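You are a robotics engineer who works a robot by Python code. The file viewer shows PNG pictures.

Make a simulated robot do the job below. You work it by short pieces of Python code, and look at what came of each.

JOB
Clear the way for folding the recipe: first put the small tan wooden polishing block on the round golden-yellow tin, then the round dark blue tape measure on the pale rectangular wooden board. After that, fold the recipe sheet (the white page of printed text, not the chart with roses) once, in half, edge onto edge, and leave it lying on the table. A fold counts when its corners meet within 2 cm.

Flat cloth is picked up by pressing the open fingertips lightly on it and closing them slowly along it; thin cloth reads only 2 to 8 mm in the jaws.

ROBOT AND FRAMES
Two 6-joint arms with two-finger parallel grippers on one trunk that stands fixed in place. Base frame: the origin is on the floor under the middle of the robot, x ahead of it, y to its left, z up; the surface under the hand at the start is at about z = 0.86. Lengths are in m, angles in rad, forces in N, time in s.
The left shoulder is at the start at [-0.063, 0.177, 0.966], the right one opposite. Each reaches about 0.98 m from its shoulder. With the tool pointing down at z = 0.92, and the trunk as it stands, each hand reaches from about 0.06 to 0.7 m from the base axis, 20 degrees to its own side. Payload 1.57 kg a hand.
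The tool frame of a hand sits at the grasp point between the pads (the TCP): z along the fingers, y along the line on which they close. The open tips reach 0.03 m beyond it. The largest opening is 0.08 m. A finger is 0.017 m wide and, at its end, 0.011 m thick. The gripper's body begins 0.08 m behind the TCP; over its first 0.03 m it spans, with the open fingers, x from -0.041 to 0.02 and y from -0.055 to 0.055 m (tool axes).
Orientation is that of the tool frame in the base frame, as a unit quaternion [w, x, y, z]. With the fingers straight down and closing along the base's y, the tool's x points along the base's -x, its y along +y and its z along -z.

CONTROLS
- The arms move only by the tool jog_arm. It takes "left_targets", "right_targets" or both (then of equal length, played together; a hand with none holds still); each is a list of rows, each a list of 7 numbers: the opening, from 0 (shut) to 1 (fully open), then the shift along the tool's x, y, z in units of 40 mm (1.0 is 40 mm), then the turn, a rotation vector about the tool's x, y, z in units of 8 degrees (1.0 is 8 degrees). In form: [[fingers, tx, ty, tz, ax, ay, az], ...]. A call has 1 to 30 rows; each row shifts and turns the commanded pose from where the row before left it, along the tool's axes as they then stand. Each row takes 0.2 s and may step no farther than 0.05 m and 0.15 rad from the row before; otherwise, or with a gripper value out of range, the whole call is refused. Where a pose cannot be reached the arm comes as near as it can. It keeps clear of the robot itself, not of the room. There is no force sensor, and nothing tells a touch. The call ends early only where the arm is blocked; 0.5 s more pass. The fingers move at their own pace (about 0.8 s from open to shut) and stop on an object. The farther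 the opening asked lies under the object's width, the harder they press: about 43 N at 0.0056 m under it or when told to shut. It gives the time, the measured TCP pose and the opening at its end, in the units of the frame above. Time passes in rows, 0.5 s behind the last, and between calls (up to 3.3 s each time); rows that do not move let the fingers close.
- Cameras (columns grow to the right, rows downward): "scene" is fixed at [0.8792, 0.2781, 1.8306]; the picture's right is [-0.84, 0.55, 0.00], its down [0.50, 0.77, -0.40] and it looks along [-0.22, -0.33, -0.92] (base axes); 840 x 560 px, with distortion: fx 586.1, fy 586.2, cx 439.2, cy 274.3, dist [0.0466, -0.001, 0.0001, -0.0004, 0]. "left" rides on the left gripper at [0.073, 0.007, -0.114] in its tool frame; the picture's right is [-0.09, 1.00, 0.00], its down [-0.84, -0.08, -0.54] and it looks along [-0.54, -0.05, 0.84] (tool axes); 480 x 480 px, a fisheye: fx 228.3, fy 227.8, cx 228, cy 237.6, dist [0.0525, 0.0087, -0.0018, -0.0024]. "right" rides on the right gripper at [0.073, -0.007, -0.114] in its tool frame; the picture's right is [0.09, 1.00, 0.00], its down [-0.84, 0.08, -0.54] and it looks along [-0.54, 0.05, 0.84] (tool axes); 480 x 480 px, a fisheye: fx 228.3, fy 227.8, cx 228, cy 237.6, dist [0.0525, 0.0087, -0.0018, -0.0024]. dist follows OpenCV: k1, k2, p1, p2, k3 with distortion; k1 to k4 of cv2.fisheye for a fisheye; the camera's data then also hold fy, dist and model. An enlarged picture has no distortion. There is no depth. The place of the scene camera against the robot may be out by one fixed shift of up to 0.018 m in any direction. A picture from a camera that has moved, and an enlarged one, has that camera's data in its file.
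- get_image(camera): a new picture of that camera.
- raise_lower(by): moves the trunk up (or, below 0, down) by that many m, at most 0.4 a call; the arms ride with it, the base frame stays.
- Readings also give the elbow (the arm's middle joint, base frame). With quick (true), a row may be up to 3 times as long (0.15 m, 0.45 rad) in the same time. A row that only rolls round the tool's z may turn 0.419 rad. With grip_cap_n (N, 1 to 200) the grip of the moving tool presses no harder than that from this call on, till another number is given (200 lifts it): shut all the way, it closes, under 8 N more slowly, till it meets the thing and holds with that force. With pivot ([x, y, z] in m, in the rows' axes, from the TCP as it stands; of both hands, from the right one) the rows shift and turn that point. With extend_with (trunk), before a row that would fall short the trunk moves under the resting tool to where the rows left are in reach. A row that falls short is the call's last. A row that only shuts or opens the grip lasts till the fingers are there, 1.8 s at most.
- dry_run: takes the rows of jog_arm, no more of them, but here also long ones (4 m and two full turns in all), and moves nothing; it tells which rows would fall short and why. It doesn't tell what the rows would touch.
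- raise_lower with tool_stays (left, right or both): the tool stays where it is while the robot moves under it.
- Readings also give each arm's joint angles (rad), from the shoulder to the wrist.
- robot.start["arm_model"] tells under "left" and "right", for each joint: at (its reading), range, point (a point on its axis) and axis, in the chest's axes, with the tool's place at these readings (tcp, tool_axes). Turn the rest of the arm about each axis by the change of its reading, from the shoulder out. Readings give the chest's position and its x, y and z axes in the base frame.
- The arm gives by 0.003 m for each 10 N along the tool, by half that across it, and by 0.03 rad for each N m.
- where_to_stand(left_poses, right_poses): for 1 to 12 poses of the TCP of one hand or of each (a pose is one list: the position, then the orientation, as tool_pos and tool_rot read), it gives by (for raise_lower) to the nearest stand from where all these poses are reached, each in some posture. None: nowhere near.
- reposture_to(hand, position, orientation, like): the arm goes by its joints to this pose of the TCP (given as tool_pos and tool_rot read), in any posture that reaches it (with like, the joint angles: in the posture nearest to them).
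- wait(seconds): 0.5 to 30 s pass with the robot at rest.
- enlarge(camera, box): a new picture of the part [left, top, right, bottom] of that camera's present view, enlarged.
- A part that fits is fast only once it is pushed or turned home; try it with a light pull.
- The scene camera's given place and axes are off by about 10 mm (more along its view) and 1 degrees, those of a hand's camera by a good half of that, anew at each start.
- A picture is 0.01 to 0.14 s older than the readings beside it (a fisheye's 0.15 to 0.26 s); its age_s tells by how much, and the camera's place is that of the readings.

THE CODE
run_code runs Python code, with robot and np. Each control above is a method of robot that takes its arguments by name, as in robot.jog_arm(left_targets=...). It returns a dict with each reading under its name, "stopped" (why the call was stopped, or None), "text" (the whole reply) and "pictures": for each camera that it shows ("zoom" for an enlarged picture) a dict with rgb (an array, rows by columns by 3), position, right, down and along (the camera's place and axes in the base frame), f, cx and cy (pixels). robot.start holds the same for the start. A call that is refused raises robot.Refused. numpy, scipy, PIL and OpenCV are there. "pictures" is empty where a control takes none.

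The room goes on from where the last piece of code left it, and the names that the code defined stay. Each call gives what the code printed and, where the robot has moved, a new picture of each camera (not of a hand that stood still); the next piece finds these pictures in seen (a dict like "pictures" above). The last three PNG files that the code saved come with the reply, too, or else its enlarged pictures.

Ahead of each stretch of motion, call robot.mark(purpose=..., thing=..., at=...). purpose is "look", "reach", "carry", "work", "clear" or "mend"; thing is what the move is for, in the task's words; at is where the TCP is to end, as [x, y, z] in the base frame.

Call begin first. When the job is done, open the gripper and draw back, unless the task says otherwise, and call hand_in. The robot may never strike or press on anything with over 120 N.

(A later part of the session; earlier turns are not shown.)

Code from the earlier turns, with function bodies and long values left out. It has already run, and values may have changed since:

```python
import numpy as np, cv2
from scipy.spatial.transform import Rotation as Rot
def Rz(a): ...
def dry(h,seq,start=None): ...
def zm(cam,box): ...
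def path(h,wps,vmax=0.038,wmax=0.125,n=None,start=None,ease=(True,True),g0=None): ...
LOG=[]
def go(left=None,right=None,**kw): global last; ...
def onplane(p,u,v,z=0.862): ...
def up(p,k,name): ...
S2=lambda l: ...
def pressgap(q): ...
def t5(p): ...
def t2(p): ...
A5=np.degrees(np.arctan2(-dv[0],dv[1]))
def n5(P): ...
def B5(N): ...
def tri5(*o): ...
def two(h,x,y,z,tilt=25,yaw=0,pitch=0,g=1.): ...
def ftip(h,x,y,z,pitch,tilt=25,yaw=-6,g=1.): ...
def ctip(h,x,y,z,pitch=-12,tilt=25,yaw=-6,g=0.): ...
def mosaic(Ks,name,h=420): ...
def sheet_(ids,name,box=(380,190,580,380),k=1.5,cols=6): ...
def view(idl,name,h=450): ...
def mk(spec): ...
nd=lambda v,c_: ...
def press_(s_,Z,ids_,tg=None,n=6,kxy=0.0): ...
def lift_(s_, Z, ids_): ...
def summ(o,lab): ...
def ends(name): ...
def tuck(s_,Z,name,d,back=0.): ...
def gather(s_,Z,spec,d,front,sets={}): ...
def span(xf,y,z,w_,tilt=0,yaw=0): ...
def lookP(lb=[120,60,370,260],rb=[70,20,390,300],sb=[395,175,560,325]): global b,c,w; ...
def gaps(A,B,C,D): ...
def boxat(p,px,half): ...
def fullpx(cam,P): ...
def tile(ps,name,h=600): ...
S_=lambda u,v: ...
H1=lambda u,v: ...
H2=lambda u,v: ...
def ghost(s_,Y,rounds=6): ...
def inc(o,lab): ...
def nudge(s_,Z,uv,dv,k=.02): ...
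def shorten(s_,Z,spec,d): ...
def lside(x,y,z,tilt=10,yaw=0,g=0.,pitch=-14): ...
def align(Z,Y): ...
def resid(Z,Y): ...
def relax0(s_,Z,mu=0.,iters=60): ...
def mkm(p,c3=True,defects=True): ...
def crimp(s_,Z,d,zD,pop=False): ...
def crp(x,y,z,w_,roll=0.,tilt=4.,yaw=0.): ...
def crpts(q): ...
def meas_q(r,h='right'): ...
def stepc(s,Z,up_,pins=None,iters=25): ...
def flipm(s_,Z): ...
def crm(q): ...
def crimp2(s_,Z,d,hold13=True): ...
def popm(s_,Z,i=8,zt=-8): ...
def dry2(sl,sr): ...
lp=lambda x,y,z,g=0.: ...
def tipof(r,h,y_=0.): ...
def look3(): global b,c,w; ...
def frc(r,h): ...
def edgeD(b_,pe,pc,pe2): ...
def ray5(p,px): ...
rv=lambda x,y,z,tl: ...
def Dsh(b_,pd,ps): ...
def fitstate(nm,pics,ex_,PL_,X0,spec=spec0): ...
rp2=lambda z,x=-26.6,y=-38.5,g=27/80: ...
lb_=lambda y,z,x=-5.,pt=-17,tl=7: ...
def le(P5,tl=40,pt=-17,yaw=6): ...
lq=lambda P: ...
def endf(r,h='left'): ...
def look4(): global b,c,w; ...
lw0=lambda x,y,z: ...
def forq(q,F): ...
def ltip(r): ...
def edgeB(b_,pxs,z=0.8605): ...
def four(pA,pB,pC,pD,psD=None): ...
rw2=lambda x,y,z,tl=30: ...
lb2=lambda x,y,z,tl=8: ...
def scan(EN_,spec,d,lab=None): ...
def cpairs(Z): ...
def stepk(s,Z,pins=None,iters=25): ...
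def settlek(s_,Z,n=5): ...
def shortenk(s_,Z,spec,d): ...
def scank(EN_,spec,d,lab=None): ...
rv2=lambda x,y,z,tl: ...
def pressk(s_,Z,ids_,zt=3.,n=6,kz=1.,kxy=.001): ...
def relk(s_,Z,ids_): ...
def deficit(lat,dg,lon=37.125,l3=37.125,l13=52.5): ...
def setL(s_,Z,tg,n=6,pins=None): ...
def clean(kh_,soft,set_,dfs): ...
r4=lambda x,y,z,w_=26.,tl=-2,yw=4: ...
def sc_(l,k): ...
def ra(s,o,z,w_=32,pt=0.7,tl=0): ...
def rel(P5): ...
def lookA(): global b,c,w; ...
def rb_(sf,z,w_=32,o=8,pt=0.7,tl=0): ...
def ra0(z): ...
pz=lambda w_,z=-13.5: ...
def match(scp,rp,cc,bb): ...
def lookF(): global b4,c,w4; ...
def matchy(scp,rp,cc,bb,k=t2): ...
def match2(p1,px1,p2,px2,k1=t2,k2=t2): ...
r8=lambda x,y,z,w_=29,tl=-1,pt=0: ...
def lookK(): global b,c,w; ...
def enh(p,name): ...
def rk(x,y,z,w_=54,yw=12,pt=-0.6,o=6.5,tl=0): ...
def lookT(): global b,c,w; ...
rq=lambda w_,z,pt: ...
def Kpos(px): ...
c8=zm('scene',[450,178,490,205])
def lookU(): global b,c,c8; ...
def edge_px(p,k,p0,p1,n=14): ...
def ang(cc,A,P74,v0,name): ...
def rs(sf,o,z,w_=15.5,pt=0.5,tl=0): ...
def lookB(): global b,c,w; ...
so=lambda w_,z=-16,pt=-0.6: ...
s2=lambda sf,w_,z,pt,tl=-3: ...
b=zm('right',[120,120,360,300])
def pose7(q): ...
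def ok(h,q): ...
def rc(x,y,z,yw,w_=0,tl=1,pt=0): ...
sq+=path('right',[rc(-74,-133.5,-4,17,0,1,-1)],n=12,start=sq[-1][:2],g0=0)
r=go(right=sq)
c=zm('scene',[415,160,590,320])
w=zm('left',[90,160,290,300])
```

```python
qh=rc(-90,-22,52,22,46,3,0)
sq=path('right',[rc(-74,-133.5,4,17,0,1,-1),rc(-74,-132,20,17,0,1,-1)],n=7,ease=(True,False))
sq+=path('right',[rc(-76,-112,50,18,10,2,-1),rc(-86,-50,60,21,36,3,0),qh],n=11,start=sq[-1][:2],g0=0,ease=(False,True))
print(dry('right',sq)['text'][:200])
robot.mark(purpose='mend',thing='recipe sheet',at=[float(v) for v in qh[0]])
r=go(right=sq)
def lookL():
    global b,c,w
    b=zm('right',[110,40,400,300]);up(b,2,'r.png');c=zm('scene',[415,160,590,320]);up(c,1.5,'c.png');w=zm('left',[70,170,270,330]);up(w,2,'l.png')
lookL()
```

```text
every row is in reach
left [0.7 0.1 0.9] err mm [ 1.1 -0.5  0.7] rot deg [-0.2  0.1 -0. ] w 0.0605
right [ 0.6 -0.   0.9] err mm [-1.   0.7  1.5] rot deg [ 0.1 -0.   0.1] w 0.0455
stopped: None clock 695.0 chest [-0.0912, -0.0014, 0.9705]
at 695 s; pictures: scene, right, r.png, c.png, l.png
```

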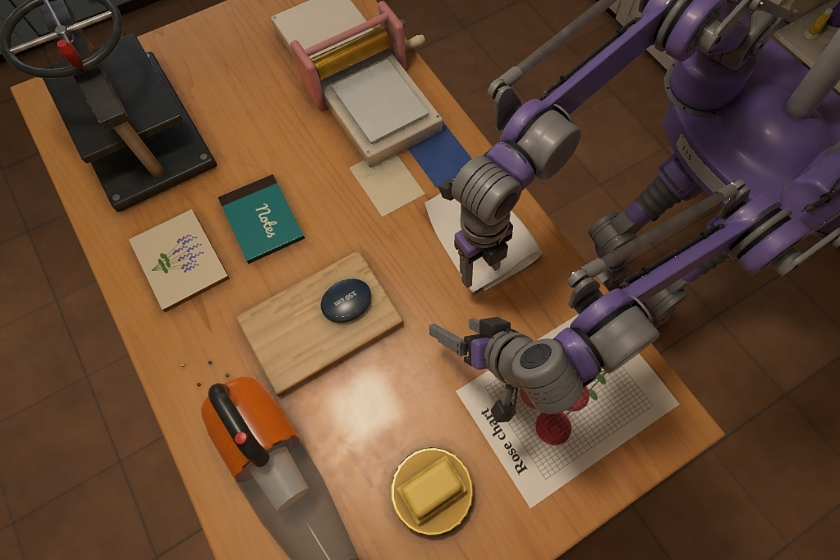

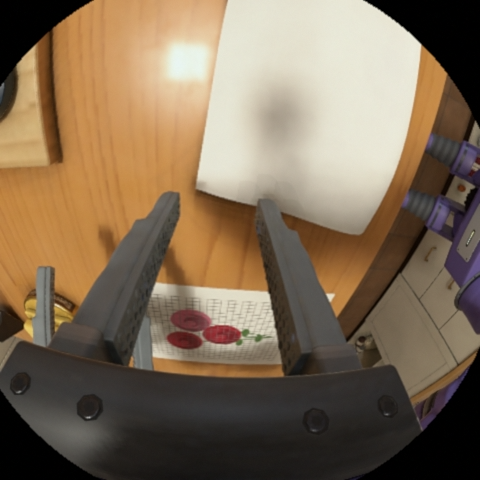

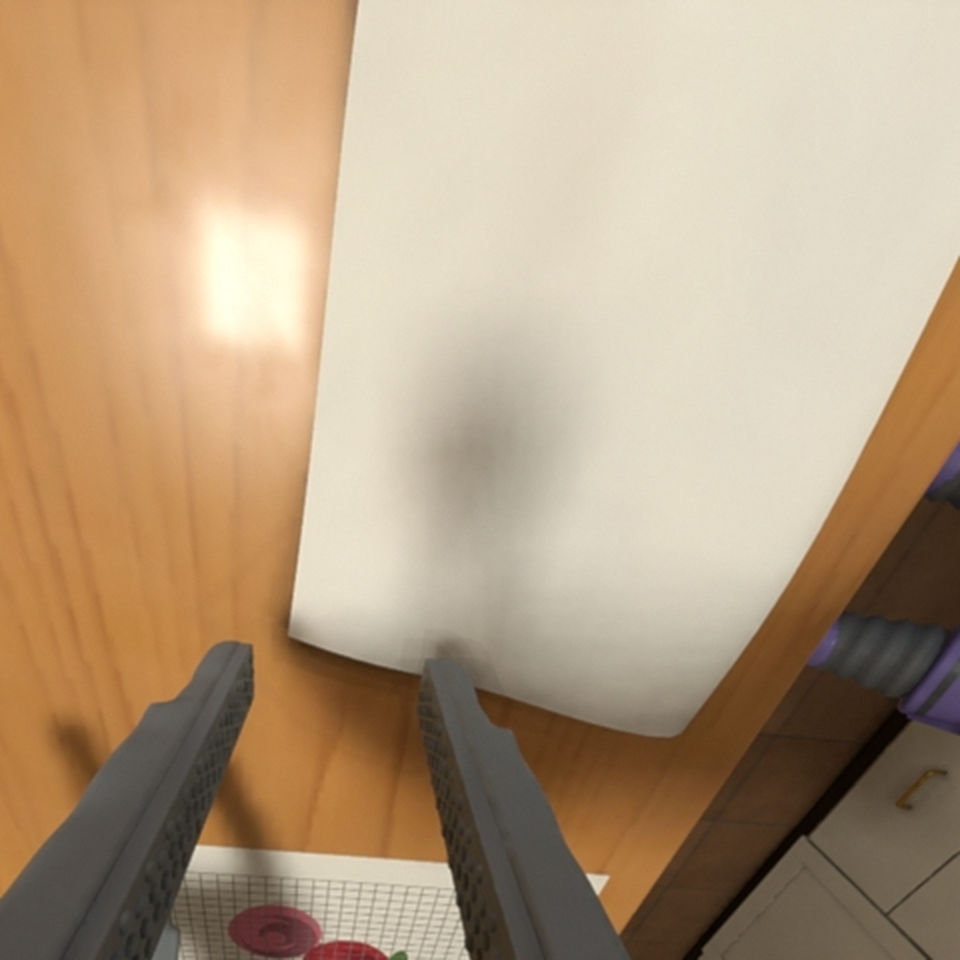

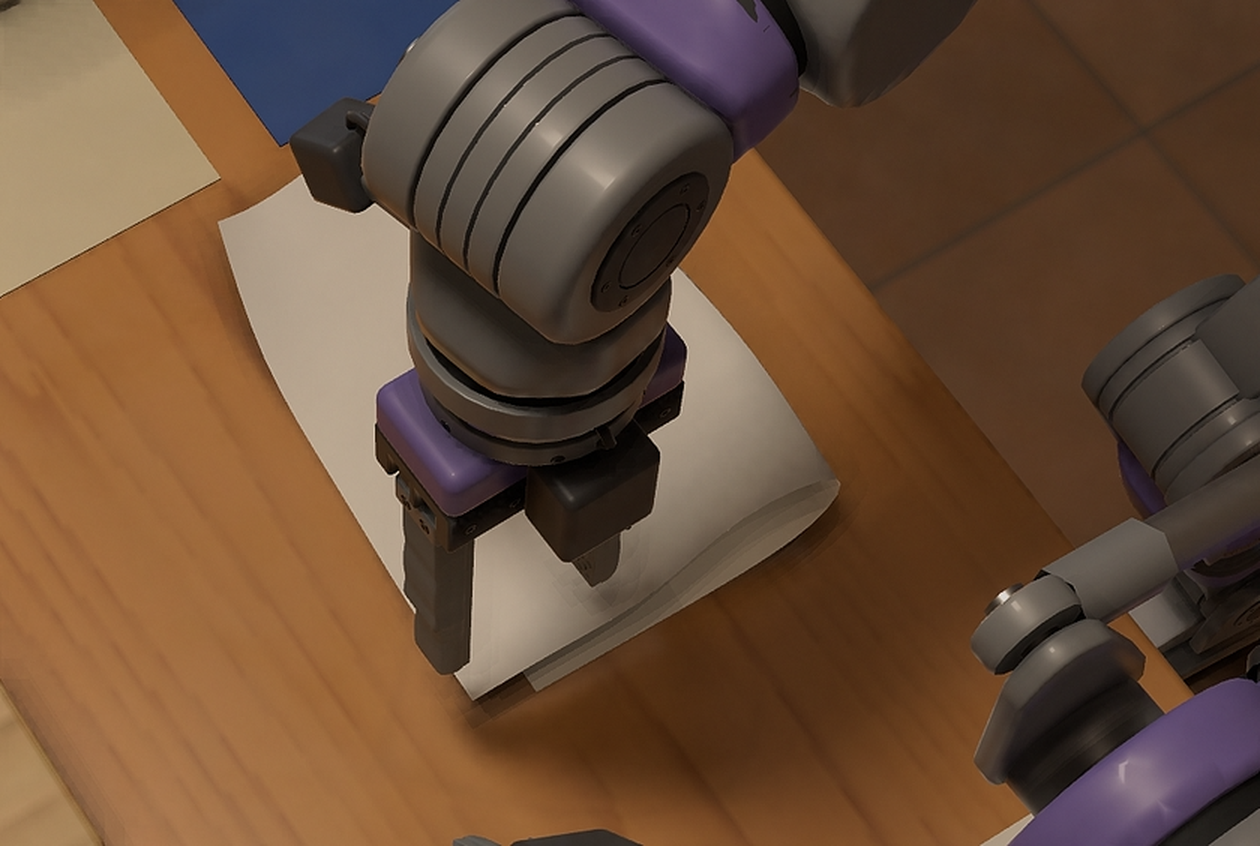

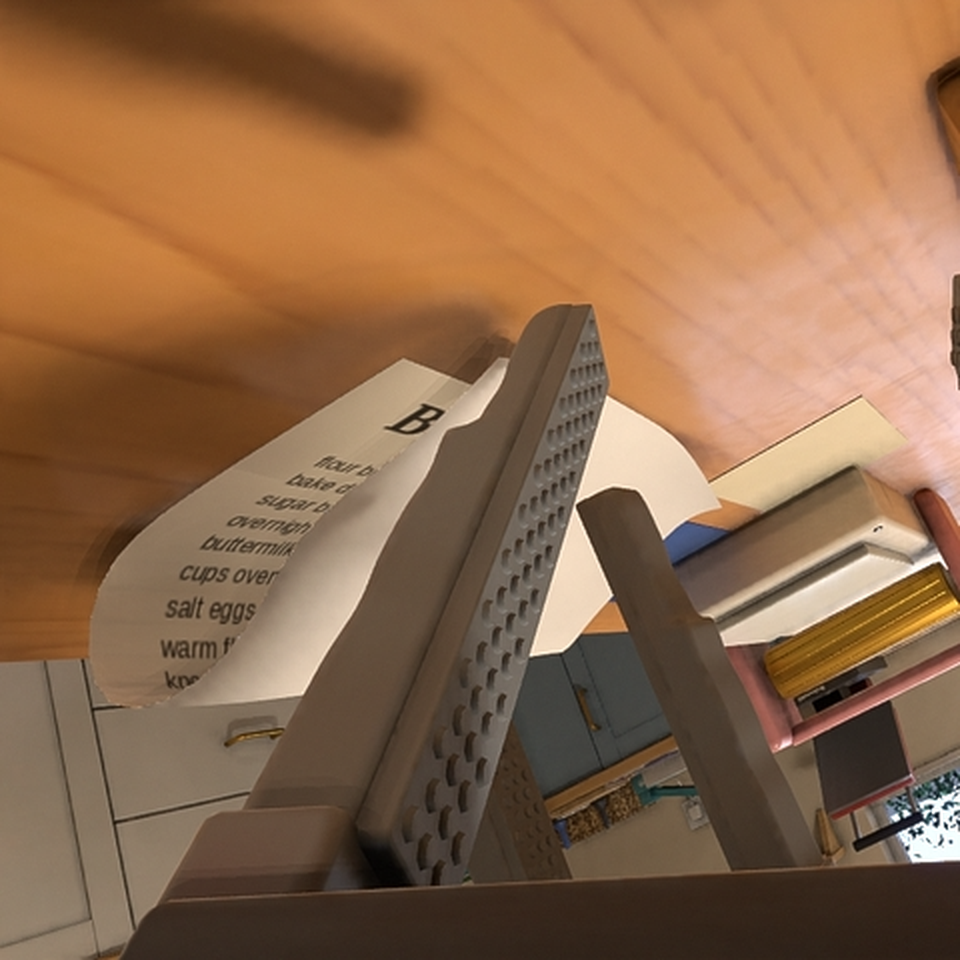

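```python
Bq=tri5((c,*t5((473,699))),(b,*t2((288,635))));Cq=tri5((c,*t5((537,691))),(w,*t2((404,358))));Aq=tri5((c,*t5((218,221))),(w,*t2((721,507))))
print('B',Bq,'C',Cq,n5(onplane(c,*t5((537,691)),0.8605)),'A',Aq)
print('left edge');L9=match2(b,[(288,635),(330,651),(380,667),(420,676),(480,692),(550,712),(620,731)],c,[(473,699),(520,670),(570,642),(620,612),(660,585),(700,548),(740,517),(790,492),(830,481)],k2=t5)
print('front edge');F9=match2(b,[(288,635),(300,540),(315,410),(330,270),(345,120),(357,0)],c,[(473,699),(440,650),(400,590),(340,490),(290,405),(262,350),(240,290)],k2=t5)
```

```text
B (array([-74.1,  -8.5,  16.4]), array([1.3, 1.3])) C (array([-98.1, -13.9,  -1. ]), array([1.3, 1.3])) [-99.3 -13.6  -0.5] A (array([ -25. , -199.9,   20.3]), array([1.1, 1.1]))
left edge
(288, 635) [-74.1  -8.5  16.4] 2.6
(330, 651) [-87.5 -11.8  20.9] 0.2
(380, 667) [-104.3  -16.4   26. ] 0.0
(420, 676) [-117.3  -20.6   28.3] 0.2
(480, 692) [-136.3  -26.8   33.8] 0.0
(550, 712) [-154.8  -34.8   44.5] 0.0
(620, 731) [-173.5  -41.7   51.7] 0.0
front edge
(288, 635) [-72.4 -11.7  23.1] 0.0
(300, 540) [-64.3 -39.2  16.1] 0.2
(315, 410) [-54.6 -71.6  13. ] 0.2
(330, 270) [-46.3 -99.   12.6] 0.2
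(345, 120) [ -39.2 -121.4   14.4] 0.0
(357, 0) [ -35.  -135.3   17. ] 0.2
at 695 s; pictures: none, as the robot has not moved
```

```python
sq=path('right',[rc(-84,-9.5,38,22.4,36,1,0.7),rc(-84.5,-9,26,22.4,36,1,0.7),rc(-87,-8,12,22.4,36,1,0.7),rc(-88.6,-7.5,1,22.4,36,1,0.7),rc(-88.6,-7.5,-5,22.4,36,1,0.7)],n=17)
print(dry('right',sq+[rc(-88.6,-7.5,-15,22.4,36,1,0.7)])['text'][:200])
robot.mark(purpose='mend',thing='recipe sheet',at=[float(v) for v in sq[-1][0]])
r=go(right=sq);print(frc(r,'right'),tipof(r,'right'),meas_q(r,'right')[2]*80)
def lookM():
    global b,c,c8
    b=zm('right',[150,130,310,260]);up(b,2,'r.png');c=zm('scene',[415,160,590,320]);up(c,1.5,'c.png');c8=zm('scene',[460,265,515,302]);up(c8,1.5,'l.png')
lookM()
```

```text
every row is in reach
left [0.7 0.1 0.9] err mm [ 0.8 -0.6  1. ] rot deg [-0.1 -0.   0.2] w 0.0605
right [ 0.6 -0.   0.9] err mm [-1.2  0.7  3.9] rot deg [ 0.2  0.  -0. ] w 0.0356
stopped: None clock 698.5 chest [-0.0916, -0.0015, 0.9705]
[-9.6  1.4 13. ] [-86.8 -15.1  -1.2] 35.6
at 699 s; pictures: scene, right, r.png, c.png, l.png
```

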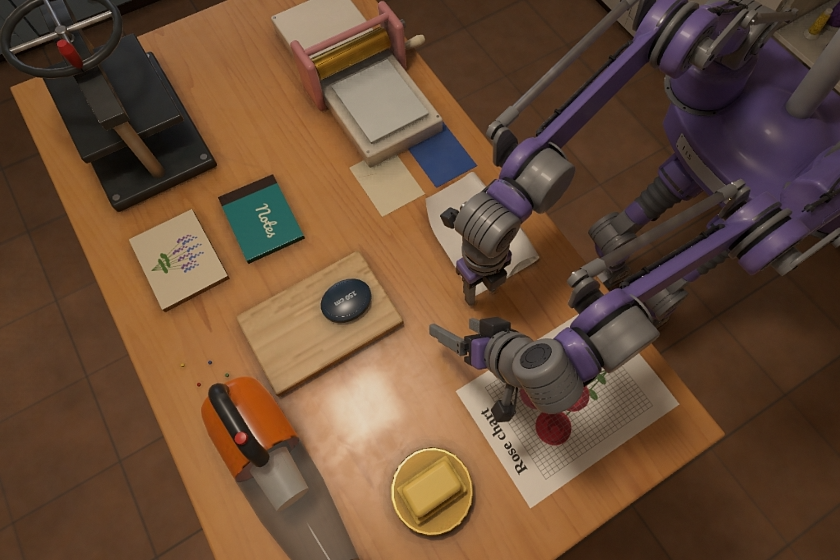

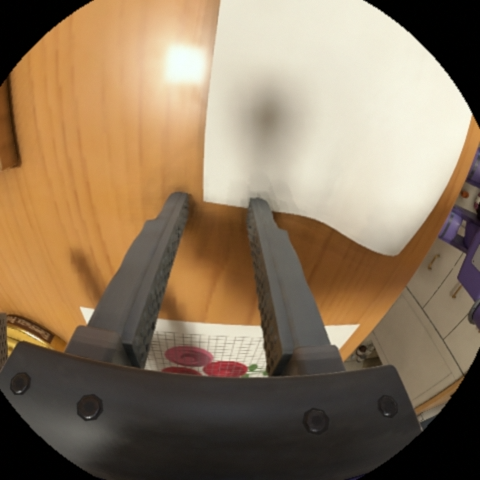

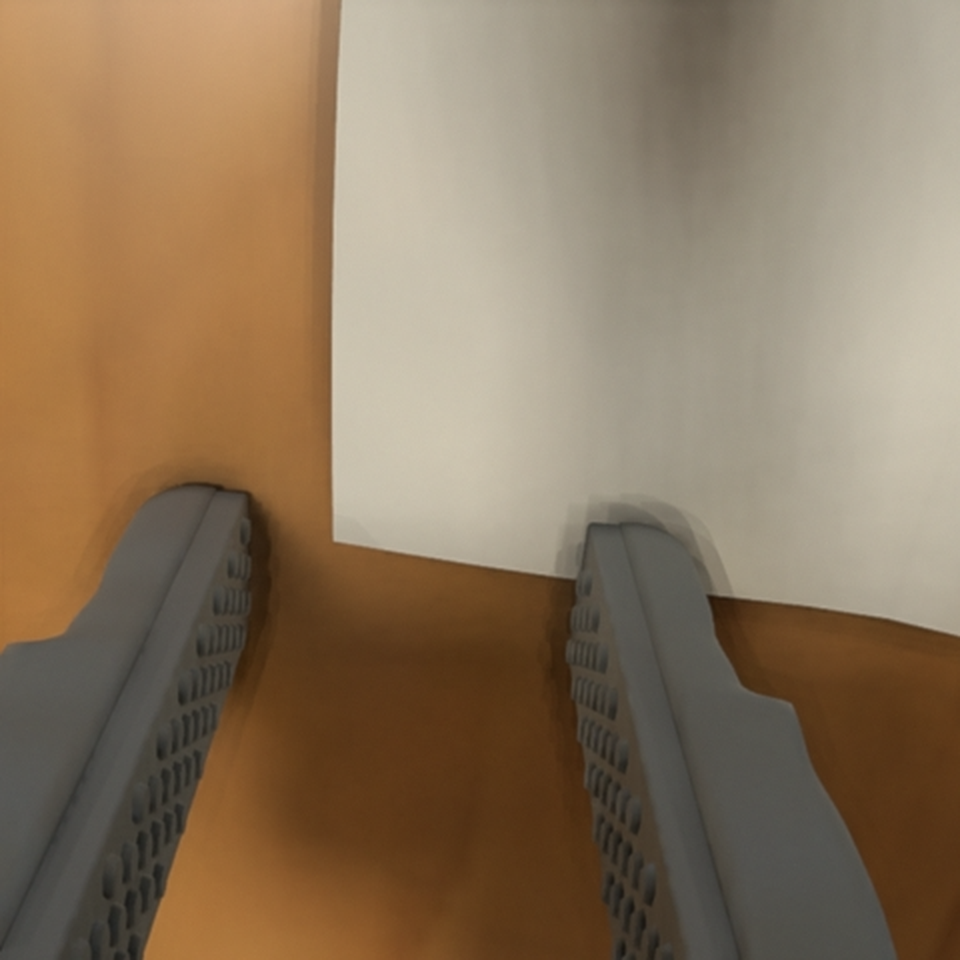

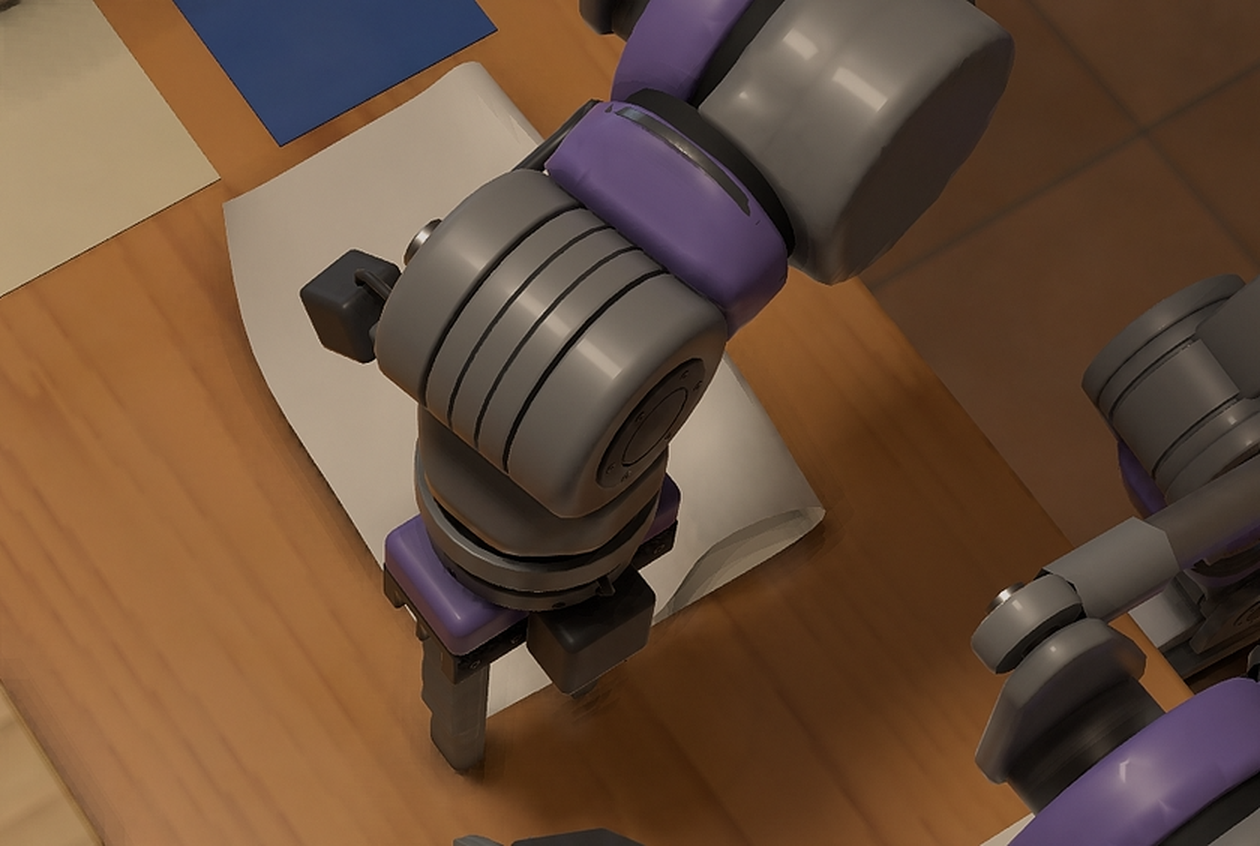

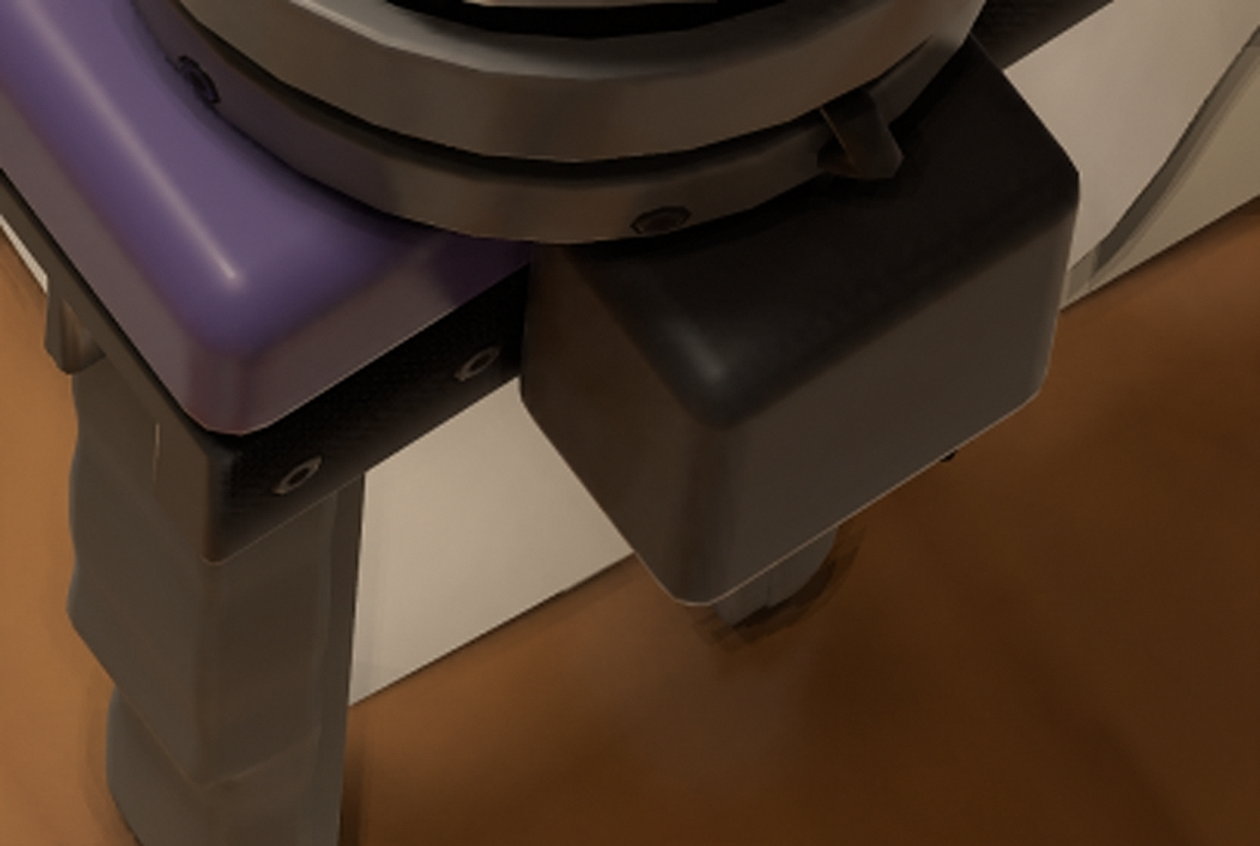

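```python
import time, inspect
lookM()
print(frc(last,'right'), tipof(last,'right'))
```

```text
[-9.6  1.4 13. ] [-86.8 -15.1  -1.2]
at 699 s; pictures: r.png, c.png, l.png
```

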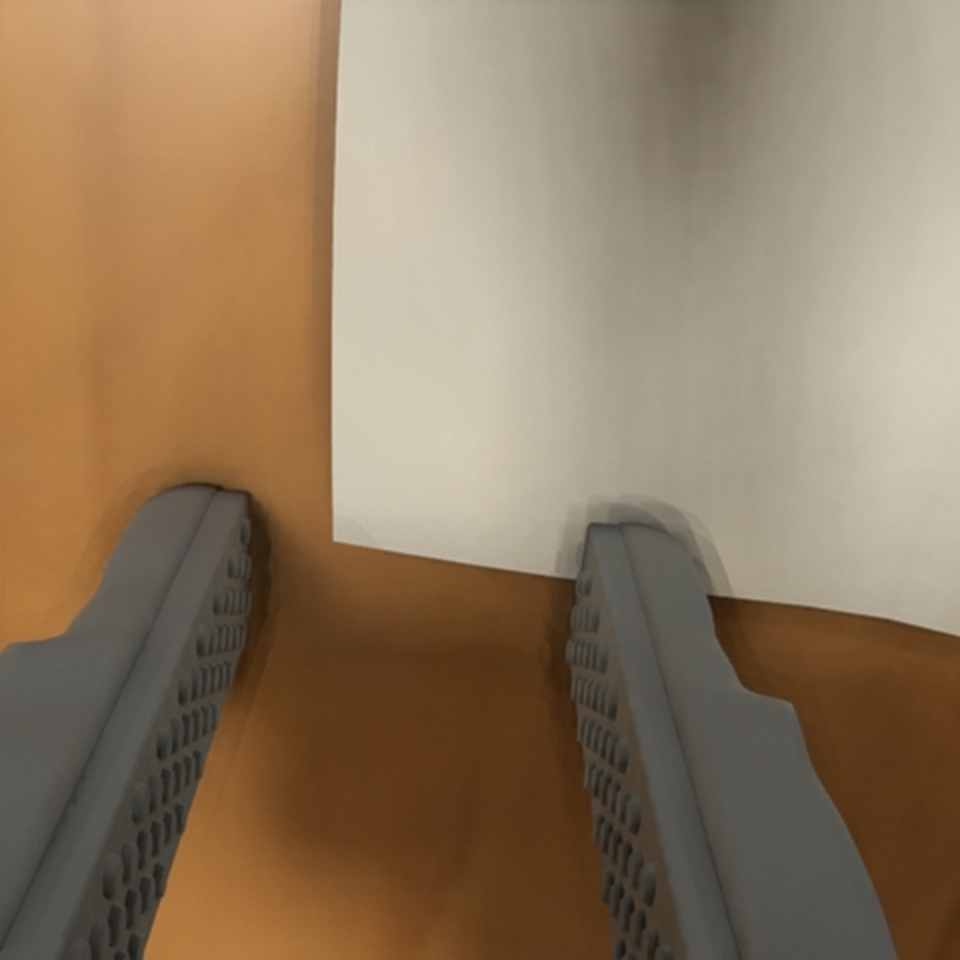

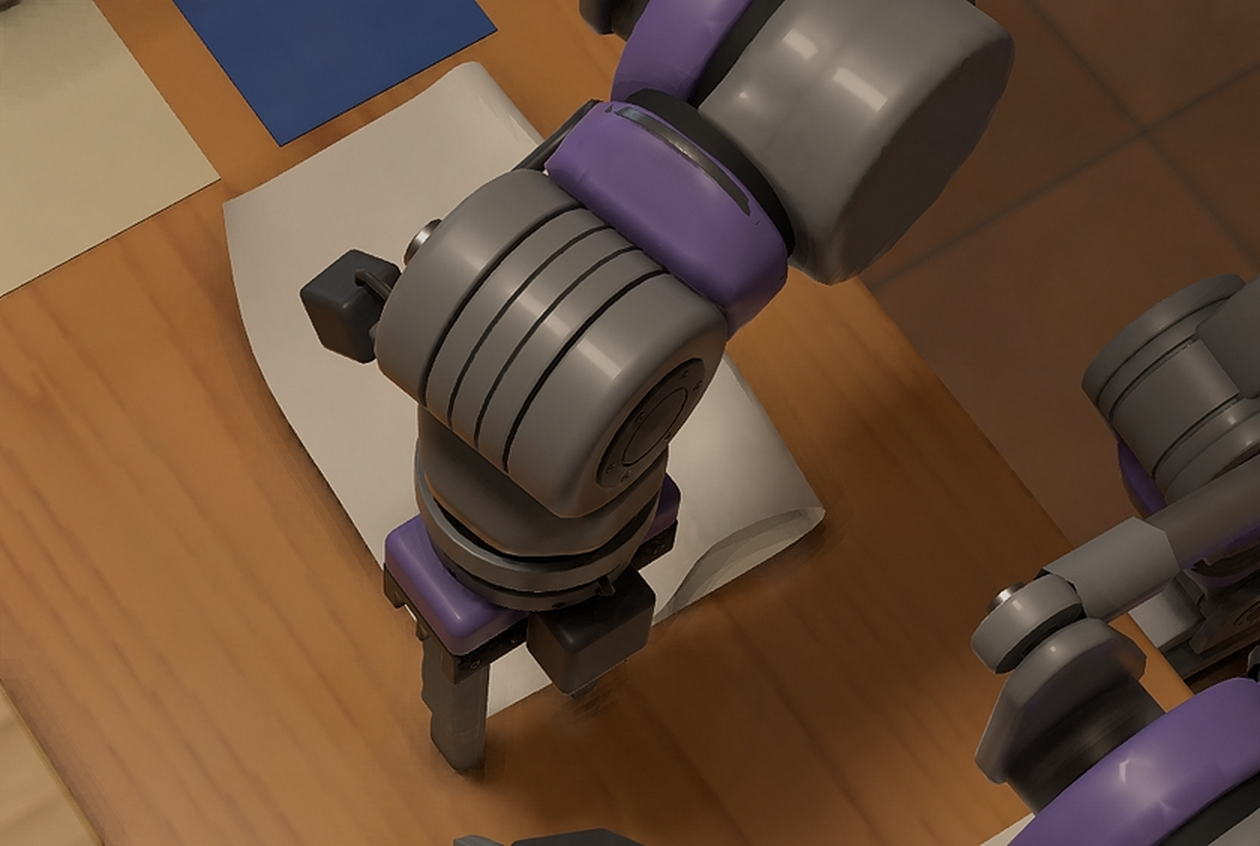

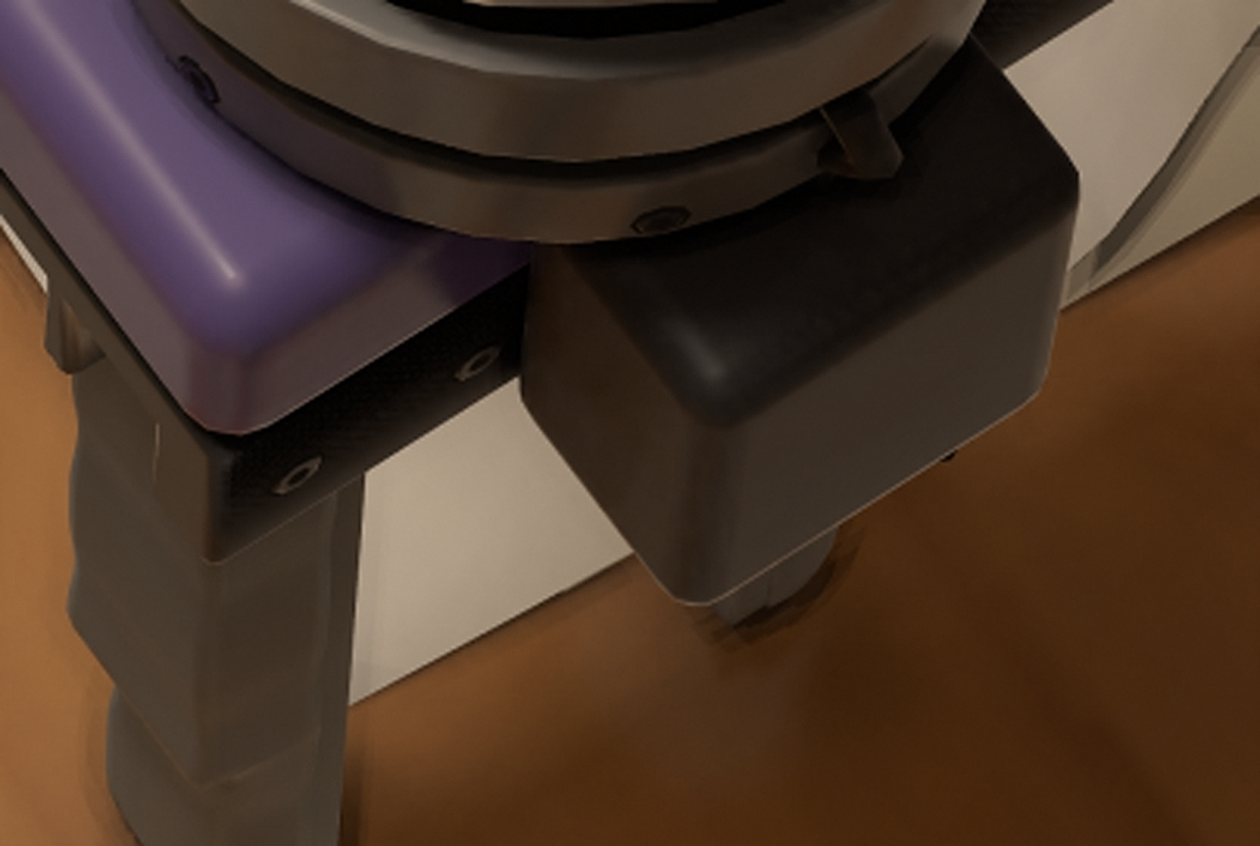

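```python
print(len(LOG))
def pose_desc(r,h):
    P,R,g=meas_q(r,h);t=n5(P+R@[0.0085,0,0.03]);R5=Rz(-A5)@R
    return '%s tip %s y-ax %s z-ax %s w %.0f'%(h[0],t.round(1),R5[:,1].round(2),R5[:,2].round(2),g*80)
np.set_printoptions(precision=2,suppress=True,linewidth=200)
for i in range(len(LOG)-32,len(LOG)):
    r=LOG[i]
    print(i,'%.0f'%r['clock'],pose_desc(r,'right'),'|',pose_desc(r,'left'))
```

```text
223
191 576 r tip [ -73.6 -211.5   23.4] y-ax [-1.   -0.07  0.01] z-ax [-0.01 -0.03 -1.  ] w 26 | l tip [-19.   42.5  46. ] y-ax [0.92 0.09 0.37] z-ax [ 0.35 -0.59 -0.73] w 0
192 580 r tip [ -78.9 -215.     0.3] y-ax [-1.   -0.07  0.  ] z-ax [ 0.   -0.03 -1.  ] w 26 | l tip [-20.   41.   46.2] y-ax [0.92 0.09 0.37] z-ax [ 0.35 -0.59 -0.73] w 0
193 581 r tip [ -80.9 -214.9    0.8] y-ax [-1.   -0.07  0.  ] z-ax [ 0.   -0.03 -1.  ] w 23 | l tip [-19.9  43.4  47. ] y-ax [0.92 0.09 0.37] z-ax [ 0.35 -0.59 -0.73] w 0
194 582 r tip [ -82.3 -215.5    0.3] y-ax [-1.   -0.07 -0.  ] z-ax [ 0.   -0.03 -1.  ] w 31 | l tip [-20.4  43.2  47.1] y-ax [0.92 0.09 0.37] z-ax [ 0.35 -0.59 -0.73] w 0
195 587 r tip [ -83.6 -214.5    0. ] y-ax [-1.   -0.07  0.  ] z-ax [ 0.   -0.02 -1.  ] w 23 | l tip [-20.6  43.2  47.6] y-ax [0.92 0.09 0.37] z-ax [ 0.35 -0.59 -0.73] w 0
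196 592 r tip [   1.6 -213.8   57. ] y-ax [-1.   -0.09  0.  ] z-ax [-0.03  0.34 -0.94] w 25 | l tip [-19.2  43.5  46.4] y-ax [0.92 0.09 0.37] z-ax [ 0.35 -0.59 -0.73] w 0
197 595 r tip [   9.  -237.4   62.3] y-ax [-1.   -0.09  0.01] z-ax [-0.05  0.45 -0.89] w 77 | l tip [-20.   68.1  57.5] y-ax [0.92 0.09 0.37] z-ax [ 0.35 -0.59 -0.73] w 60
198 609 r tip [  12.1 -184.    28.9] y-ax [-0.95 -0.31  0.02] z-ax [-0.02 -0.   -1.  ] w 32 | l tip [-22.5  68.4  59.8] y-ax [0.92 0.09 0.37] z-ax [ 0.35 -0.59 -0.73] w 60
199 614 r tip [  12.8 -189.3   15.6] y-ax [-0.95 -0.31  0.02] z-ax [-0.02 -0.   -1.  ] w 32 | l tip [-22.6  68.3  59.9] y-ax [0.92 0.09 0.37] z-ax [ 0.35 -0.59 -0.73] w 60
200 616 r tip [  13.8 -188.8    0.3] y-ax [-0.95 -0.31  0.02] z-ax [-0.02 -0.   -1.  ] w 28 | l tip [-22.9  68.4  60.1] y-ax [0.92 0.09 0.37] z-ax [ 0.35 -0.59 -0.73] w 60
201 619 r tip [   4.9 -190.    -1.3] y-ax [-0.97 -0.23  0.02] z-ax [-0.02 -0.   -1.  ] w 32 | l tip [-22.8  68.4  60.1] y-ax [0.92 0.09 0.37] z-ax [ 0.35 -0.59 -0.73] w 60
202 622 r tip [  21.2 -190.3    0.2] y-ax [-0.97 -0.23  0.03] z-ax [-0.03 -0.01 -1.  ] w 32 | l tip [-23.1  69.8  61.1] y-ax [0.92 0.09 0.37] z-ax [ 0.35 -0.59 -0.73] w 60
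203 624 r tip [  13.3 -190.7   -0.3] y-ax [-0.97 -0.22  0.02] z-ax [-0.02  0.   -1.  ] w 21 | l tip [-23.5  68.3  61.3] y-ax [0.92 0.09 0.37] z-ax [ 0.35 -0.59 -0.73] w 60
204 629 r tip [   6.  -236.6   66.4] y-ax [-1.   -0.09  0.  ] z-ax [-0.04  0.43 -0.9 ] w 78 | l tip [-22.6  69.   59.7] y-ax [0.92 0.09 0.37] z-ax [ 0.35 -0.59 -0.73] w 60
205 638 r tip [ -79.6 -212.7    0.7] y-ax [-0.99 -0.14 -0.  ] z-ax [ 0.   -0.02 -1.  ] w 29 | l tip [-22.9  69.1  59.9] y-ax [0.92 0.09 0.37] z-ax [ 0.35 -0.58 -0.73] w 60
206 643 r tip [   6.3 -237.7   68.8] y-ax [-1.   -0.08 -0.  ] z-ax [-0.04  0.44 -0.9 ] w 79 | l tip [-22.6  69.   59.8] y-ax [0.92 0.09 0.37] z-ax [ 0.35 -0.59 -0.73] w 60
207 652 r tip [-116.5 -224.6    0.1] y-ax [-0.98 -0.21 -0.01] z-ax [ 0.01  0.01 -1.  ] w 54 | l tip [-22.7  69.   59.9] y-ax [0.92 0.09 0.37] z-ax [ 0.35 -0.59 -0.73] w 60
208 654 r tip [-108.7 -223.2   -0.7] y-ax [-0.98 -0.21 -0.02] z-ax [ 0.02  0.01 -1.  ] w 36 | l tip [-23.6  68.6  62.2] y-ax [0.92 0.09 0.37] z-ax [ 0.35 -0.59 -0.73] w 60
209 655 r tip [-105.4 -223.8   -1.2] y-ax [-0.98 -0.21 -0.02] z-ax [ 0.02  0.01 -1.  ] w 30 | l tip [-23.8  68.7  62.3] y-ax [0.92 0.09 0.37] z-ax [ 0.35 -0.59 -0.73] w 60
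210 656 r tip [-104.8 -222.2   -0.3] y-ax [-0.98 -0.2  -0.03] z-ax [ 0.02  0.01 -1.  ] w 26 | l tip [-23.8  68.7  62.6] y-ax [0.92 0.09 0.38] z-ax [ 0.35 -0.59 -0.73] w 60
211 657 r tip [-101.7 -222.1    0.1] y-ax [-0.98 -0.21 -0.03] z-ax [ 0.02  0.01 -1.  ] w 20 | l tip [-23.7  68.7  62.4] y-ax [0.92 0.09 0.37] z-ax [ 0.35 -0.59 -0.73] w 60
212 664 r tip [   5.1 -237.7   68.6] y-ax [-1.   -0.09  0.  ] z-ax [-0.04  0.44 -0.9 ] w 79 | l tip [-20.8  69.3  60.6] y-ax [0.92 0.09 0.37] z-ax [ 0.35 -0.59 -0.73] w 60
213 670 r tip [   5.5 -188.9   30.1] y-ax [-0.97 -0.24  0.06] z-ax [-0.06 -0.01 -1.  ] w 16 | l tip [-20.9  69.3  60.7] y-ax [0.92 0.09 0.37] z-ax [ 0.35 -0.59 -0.73] w 60
214 672 r tip [   4.1 -194.1   -0. ] y-ax [-0.97 -0.24  0.02] z-ax [-0.03 -0.   -1.  ] w 16 | l tip [-21.1  69.3  60.9] y-ax [0.92 0.09 0.37] z-ax [ 0.35 -0.59 -0.73] w 60
215 674 r tip [   0.8 -195.2    0.3] y-ax [-0.97 -0.24  0.  ] z-ax [-0.  0. -1.] w 22 | l tip [-23.9  68.7  61.2] y-ax [0.92 0.09 0.37] z-ax [ 0.35 -0.59 -0.73] w 60
216 676 r tip [  -3.5 -195.3    0. ] y-ax [-0.97 -0.24 -0.  ] z-ax [ 0.    0.01 -1.  ] w 28 | l tip [-23.9  68.8  61.3] y-ax [0.92 0.09 0.37] z-ax [ 0.35 -0.59 -0.73] w 60
217 678 r tip [  -7.7 -196.9    2.3] y-ax [-0.97 -0.24 -0.01] z-ax [ 0.02 -0.04 -1.  ] w 22 | l tip [-24.   68.7  61.6] y-ax [0.92 0.09 0.37] z-ax [ 0.35 -0.59 -0.73] w 60
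218 679 r tip [ -10.6 -198.2    0.9] y-ax [-0.97 -0.24  0.  ] z-ax [ 0.01 -0.04 -1.  ] w 29 | l tip [-24.   68.7  61.4] y-ax [0.92 0.09 0.38] z-ax [ 0.35 -0.59 -0.73] w 60
219 685 r tip [ -20.4 -166.2   63.3] y-ax [-0.63  0.78  0.  ] z-ax [ 0.02  0.02 -1.  ] w 77 | l tip [-21.4  68.1  60.6] y-ax [0.92 0.09 0.37] z-ax [ 0.35 -0.59 -0.73] w 60
220 691 r tip [ -72.6 -140.3    1.2] y-ax [-0.96 -0.29 -0.02] z-ax [ 0.01  0.03 -1.  ] w 0 | l tip [-21.9  68.1  60.9] y-ax [0.92 0.09 0.37] z-ax [ 0.35 -0.59 -0.73] w 60
221 695 r tip [-88.  -29.6  53.5] y-ax [-0.93 -0.38 -0.  ] z-ax [-0.02  0.05 -1.  ] w 46 | l tip [-21.4  68.2  60.5] y-ax [0.92 0.09 0.37] z-ax [ 0.35 -0.59 -0.73] w 60
222 698 r tip [-86.8 -15.1  -1.2] y-ax [-0.92 -0.38  0.01] z-ax [-0.02  0.01 -1.  ] w 36 | l tip [-21.5  68.1  60.8] y-ax [0.92 0.09 0.37] z-ax [ 0.35 -0.58 -0.73] w 60
at 699 s; pictures: none, as the robot has not moved
```

```python
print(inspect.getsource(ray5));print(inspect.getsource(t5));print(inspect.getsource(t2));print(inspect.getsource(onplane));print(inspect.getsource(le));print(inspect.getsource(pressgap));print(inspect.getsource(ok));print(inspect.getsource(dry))
def S5(px,z): return n5(onplane(c,*t5(px),0.860+z/1000))
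for nm,px,z in (('left fold low',(822,520),2),('left fold top',(808,508),15),('left flap 5',(745,520),22),('left flap6',(700,555),18),('right fold',(472,62),10),('right flap',(437,80),30),('A',(224,203),20),('B',(487,716),0)):
    print(nm,S5(px,z))
w=zm('left',[0,100,300,400]);up(w,2,'l.png')
```

```text
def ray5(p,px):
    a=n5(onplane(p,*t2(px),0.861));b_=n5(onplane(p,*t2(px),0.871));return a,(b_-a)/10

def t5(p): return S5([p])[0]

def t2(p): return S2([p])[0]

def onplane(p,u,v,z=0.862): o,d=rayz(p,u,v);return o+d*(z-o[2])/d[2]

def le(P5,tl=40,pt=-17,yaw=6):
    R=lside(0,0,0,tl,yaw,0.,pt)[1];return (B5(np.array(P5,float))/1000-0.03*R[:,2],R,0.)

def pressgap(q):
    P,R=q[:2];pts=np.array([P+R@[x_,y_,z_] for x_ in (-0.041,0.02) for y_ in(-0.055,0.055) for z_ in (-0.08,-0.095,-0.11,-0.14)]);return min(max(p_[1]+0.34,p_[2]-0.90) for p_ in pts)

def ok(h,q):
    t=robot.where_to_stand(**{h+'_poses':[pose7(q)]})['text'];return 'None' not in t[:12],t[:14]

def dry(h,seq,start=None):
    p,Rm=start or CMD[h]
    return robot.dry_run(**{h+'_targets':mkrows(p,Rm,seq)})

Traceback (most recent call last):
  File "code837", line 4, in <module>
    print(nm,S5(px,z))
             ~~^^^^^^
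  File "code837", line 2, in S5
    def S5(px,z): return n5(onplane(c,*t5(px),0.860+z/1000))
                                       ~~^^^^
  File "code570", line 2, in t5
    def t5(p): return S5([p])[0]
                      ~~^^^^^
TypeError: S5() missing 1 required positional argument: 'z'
at 699 s; pictures: none, as the robot has not moved
```

```python
print(S2([(100,200)]))
def S5(L): return [((u+.5)/1.5-.5,(v+.5)/1.5-.5) for u,v in L]
def scz(px,z): return n5(onplane(c,*t5(px),0.860+z/1000))
for nm,px,z in (('left fold low',(822,520),2),('left fold top',(808,508),15),('left flap 5',(745,520),22),('left flap6',(700,555),18),('right fold',(472,62),10),('right flap',(437,80),30),('A',(224,203),20),('B',(487,716),0)):
    print(nm,scz(px,z))
w=zm('left',[0,100,300,400]);up(w,2,'l.png')
```

```text
[[49.75 99.75]]
left fold low [-208.73  -55.73    1.  ]
left fold top [-201.69  -55.45   14.  ]
left flap 5 [-177.97  -52.19   21.  ]
left flap6 [-160.97  -44.27   17.  ]
right fold [-129.55 -254.41    9.  ]
right flap [-111.91 -236.69   29.  ]
A [ -29.57 -207.65   19.  ]
B [-81.07  -8.25  -1.  ]
at 699 s; pictures: l.png
```

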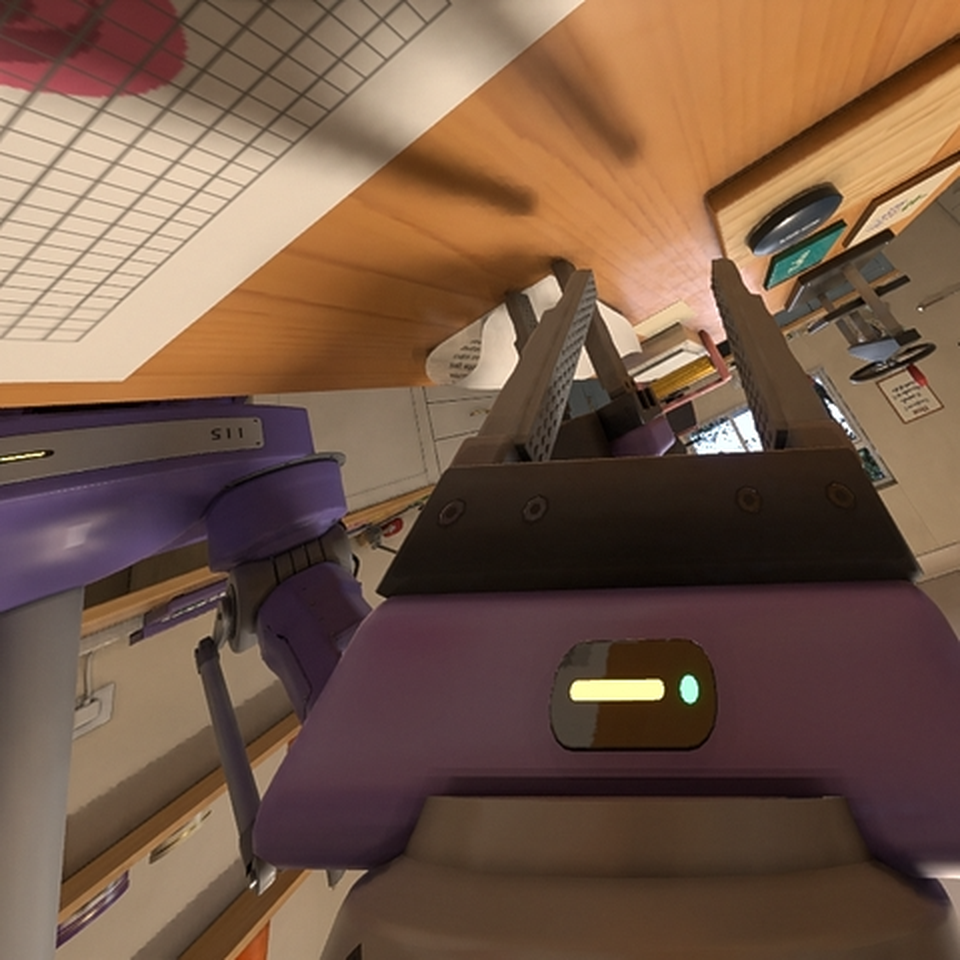

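```python
S5=lambda l:sc_(l,1.5)
q1=rc(-88.6,-7.5,8,22.4,36,1,0.7);q2=rc(-100,-13,36,22,33,1,0.3);q3=rc(-160,-43,52,21.5,27,1,0);q4=rc(-186.4,-54.6,42,21.5,25,1,0)
seq=path('right',[q1],n=4,ease=(True,False))
seq+=path('right',[q2,q3,q4],start=q1[:2],g0=q1[2],n=8,ease=(True,True))
print(dry('right',seq)['text'])
print(dry('right',seq+path('right',[rc(-186.4,-54.6,-6,21.5,25,1,0)],start=q4[:2],g0=q4[2],n=6))['text'])
```

```text
every row is in reach
every row is in reach
at 699 s; pictures: scene
```

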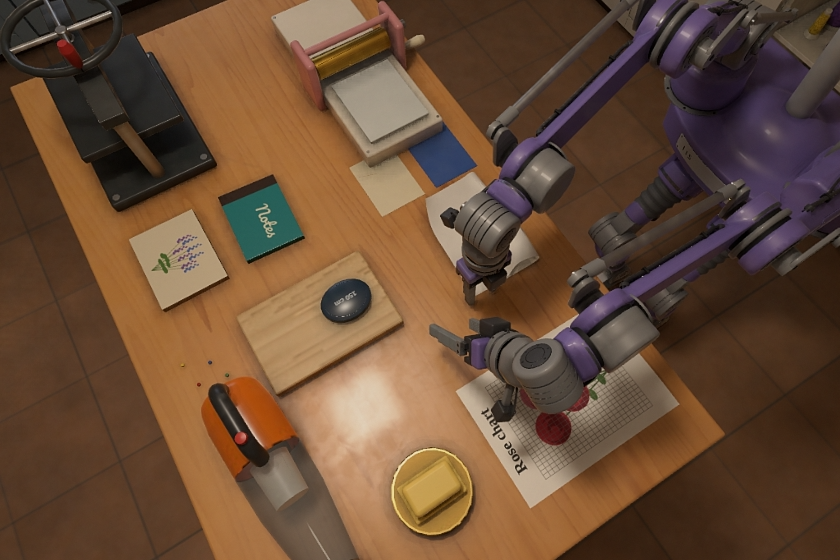

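```python
robot.mark(purpose='reach',thing='recipe sheet',at=[float(v) for v in q4[0]])
r=go(right=seq)
b=zm('right',[60,60,380,300]);up(b,2,'r.png');c=zm('scene',[415,160,590,320]);up(c,1.5,'c.png');w=zm('left',[110,150,230,240]);up(w,2,'l.png')
```

```text
left [0.7  0.05 0.95] err mm [ 1.  -0.6  0.7] rot deg [-0.17  0.09  0.13] w 0.0605
right [ 0.51 -0.01  0.94] err mm [-1.7  0.8  3.8] rot deg [-0.03 -0.    0.07] w 0.0255
stopped: None clock 701.7 chest [-0.0912, -0.0015, 0.9705]
at 702 s; pictures: scene, right, r.png, c.png, l.png
```

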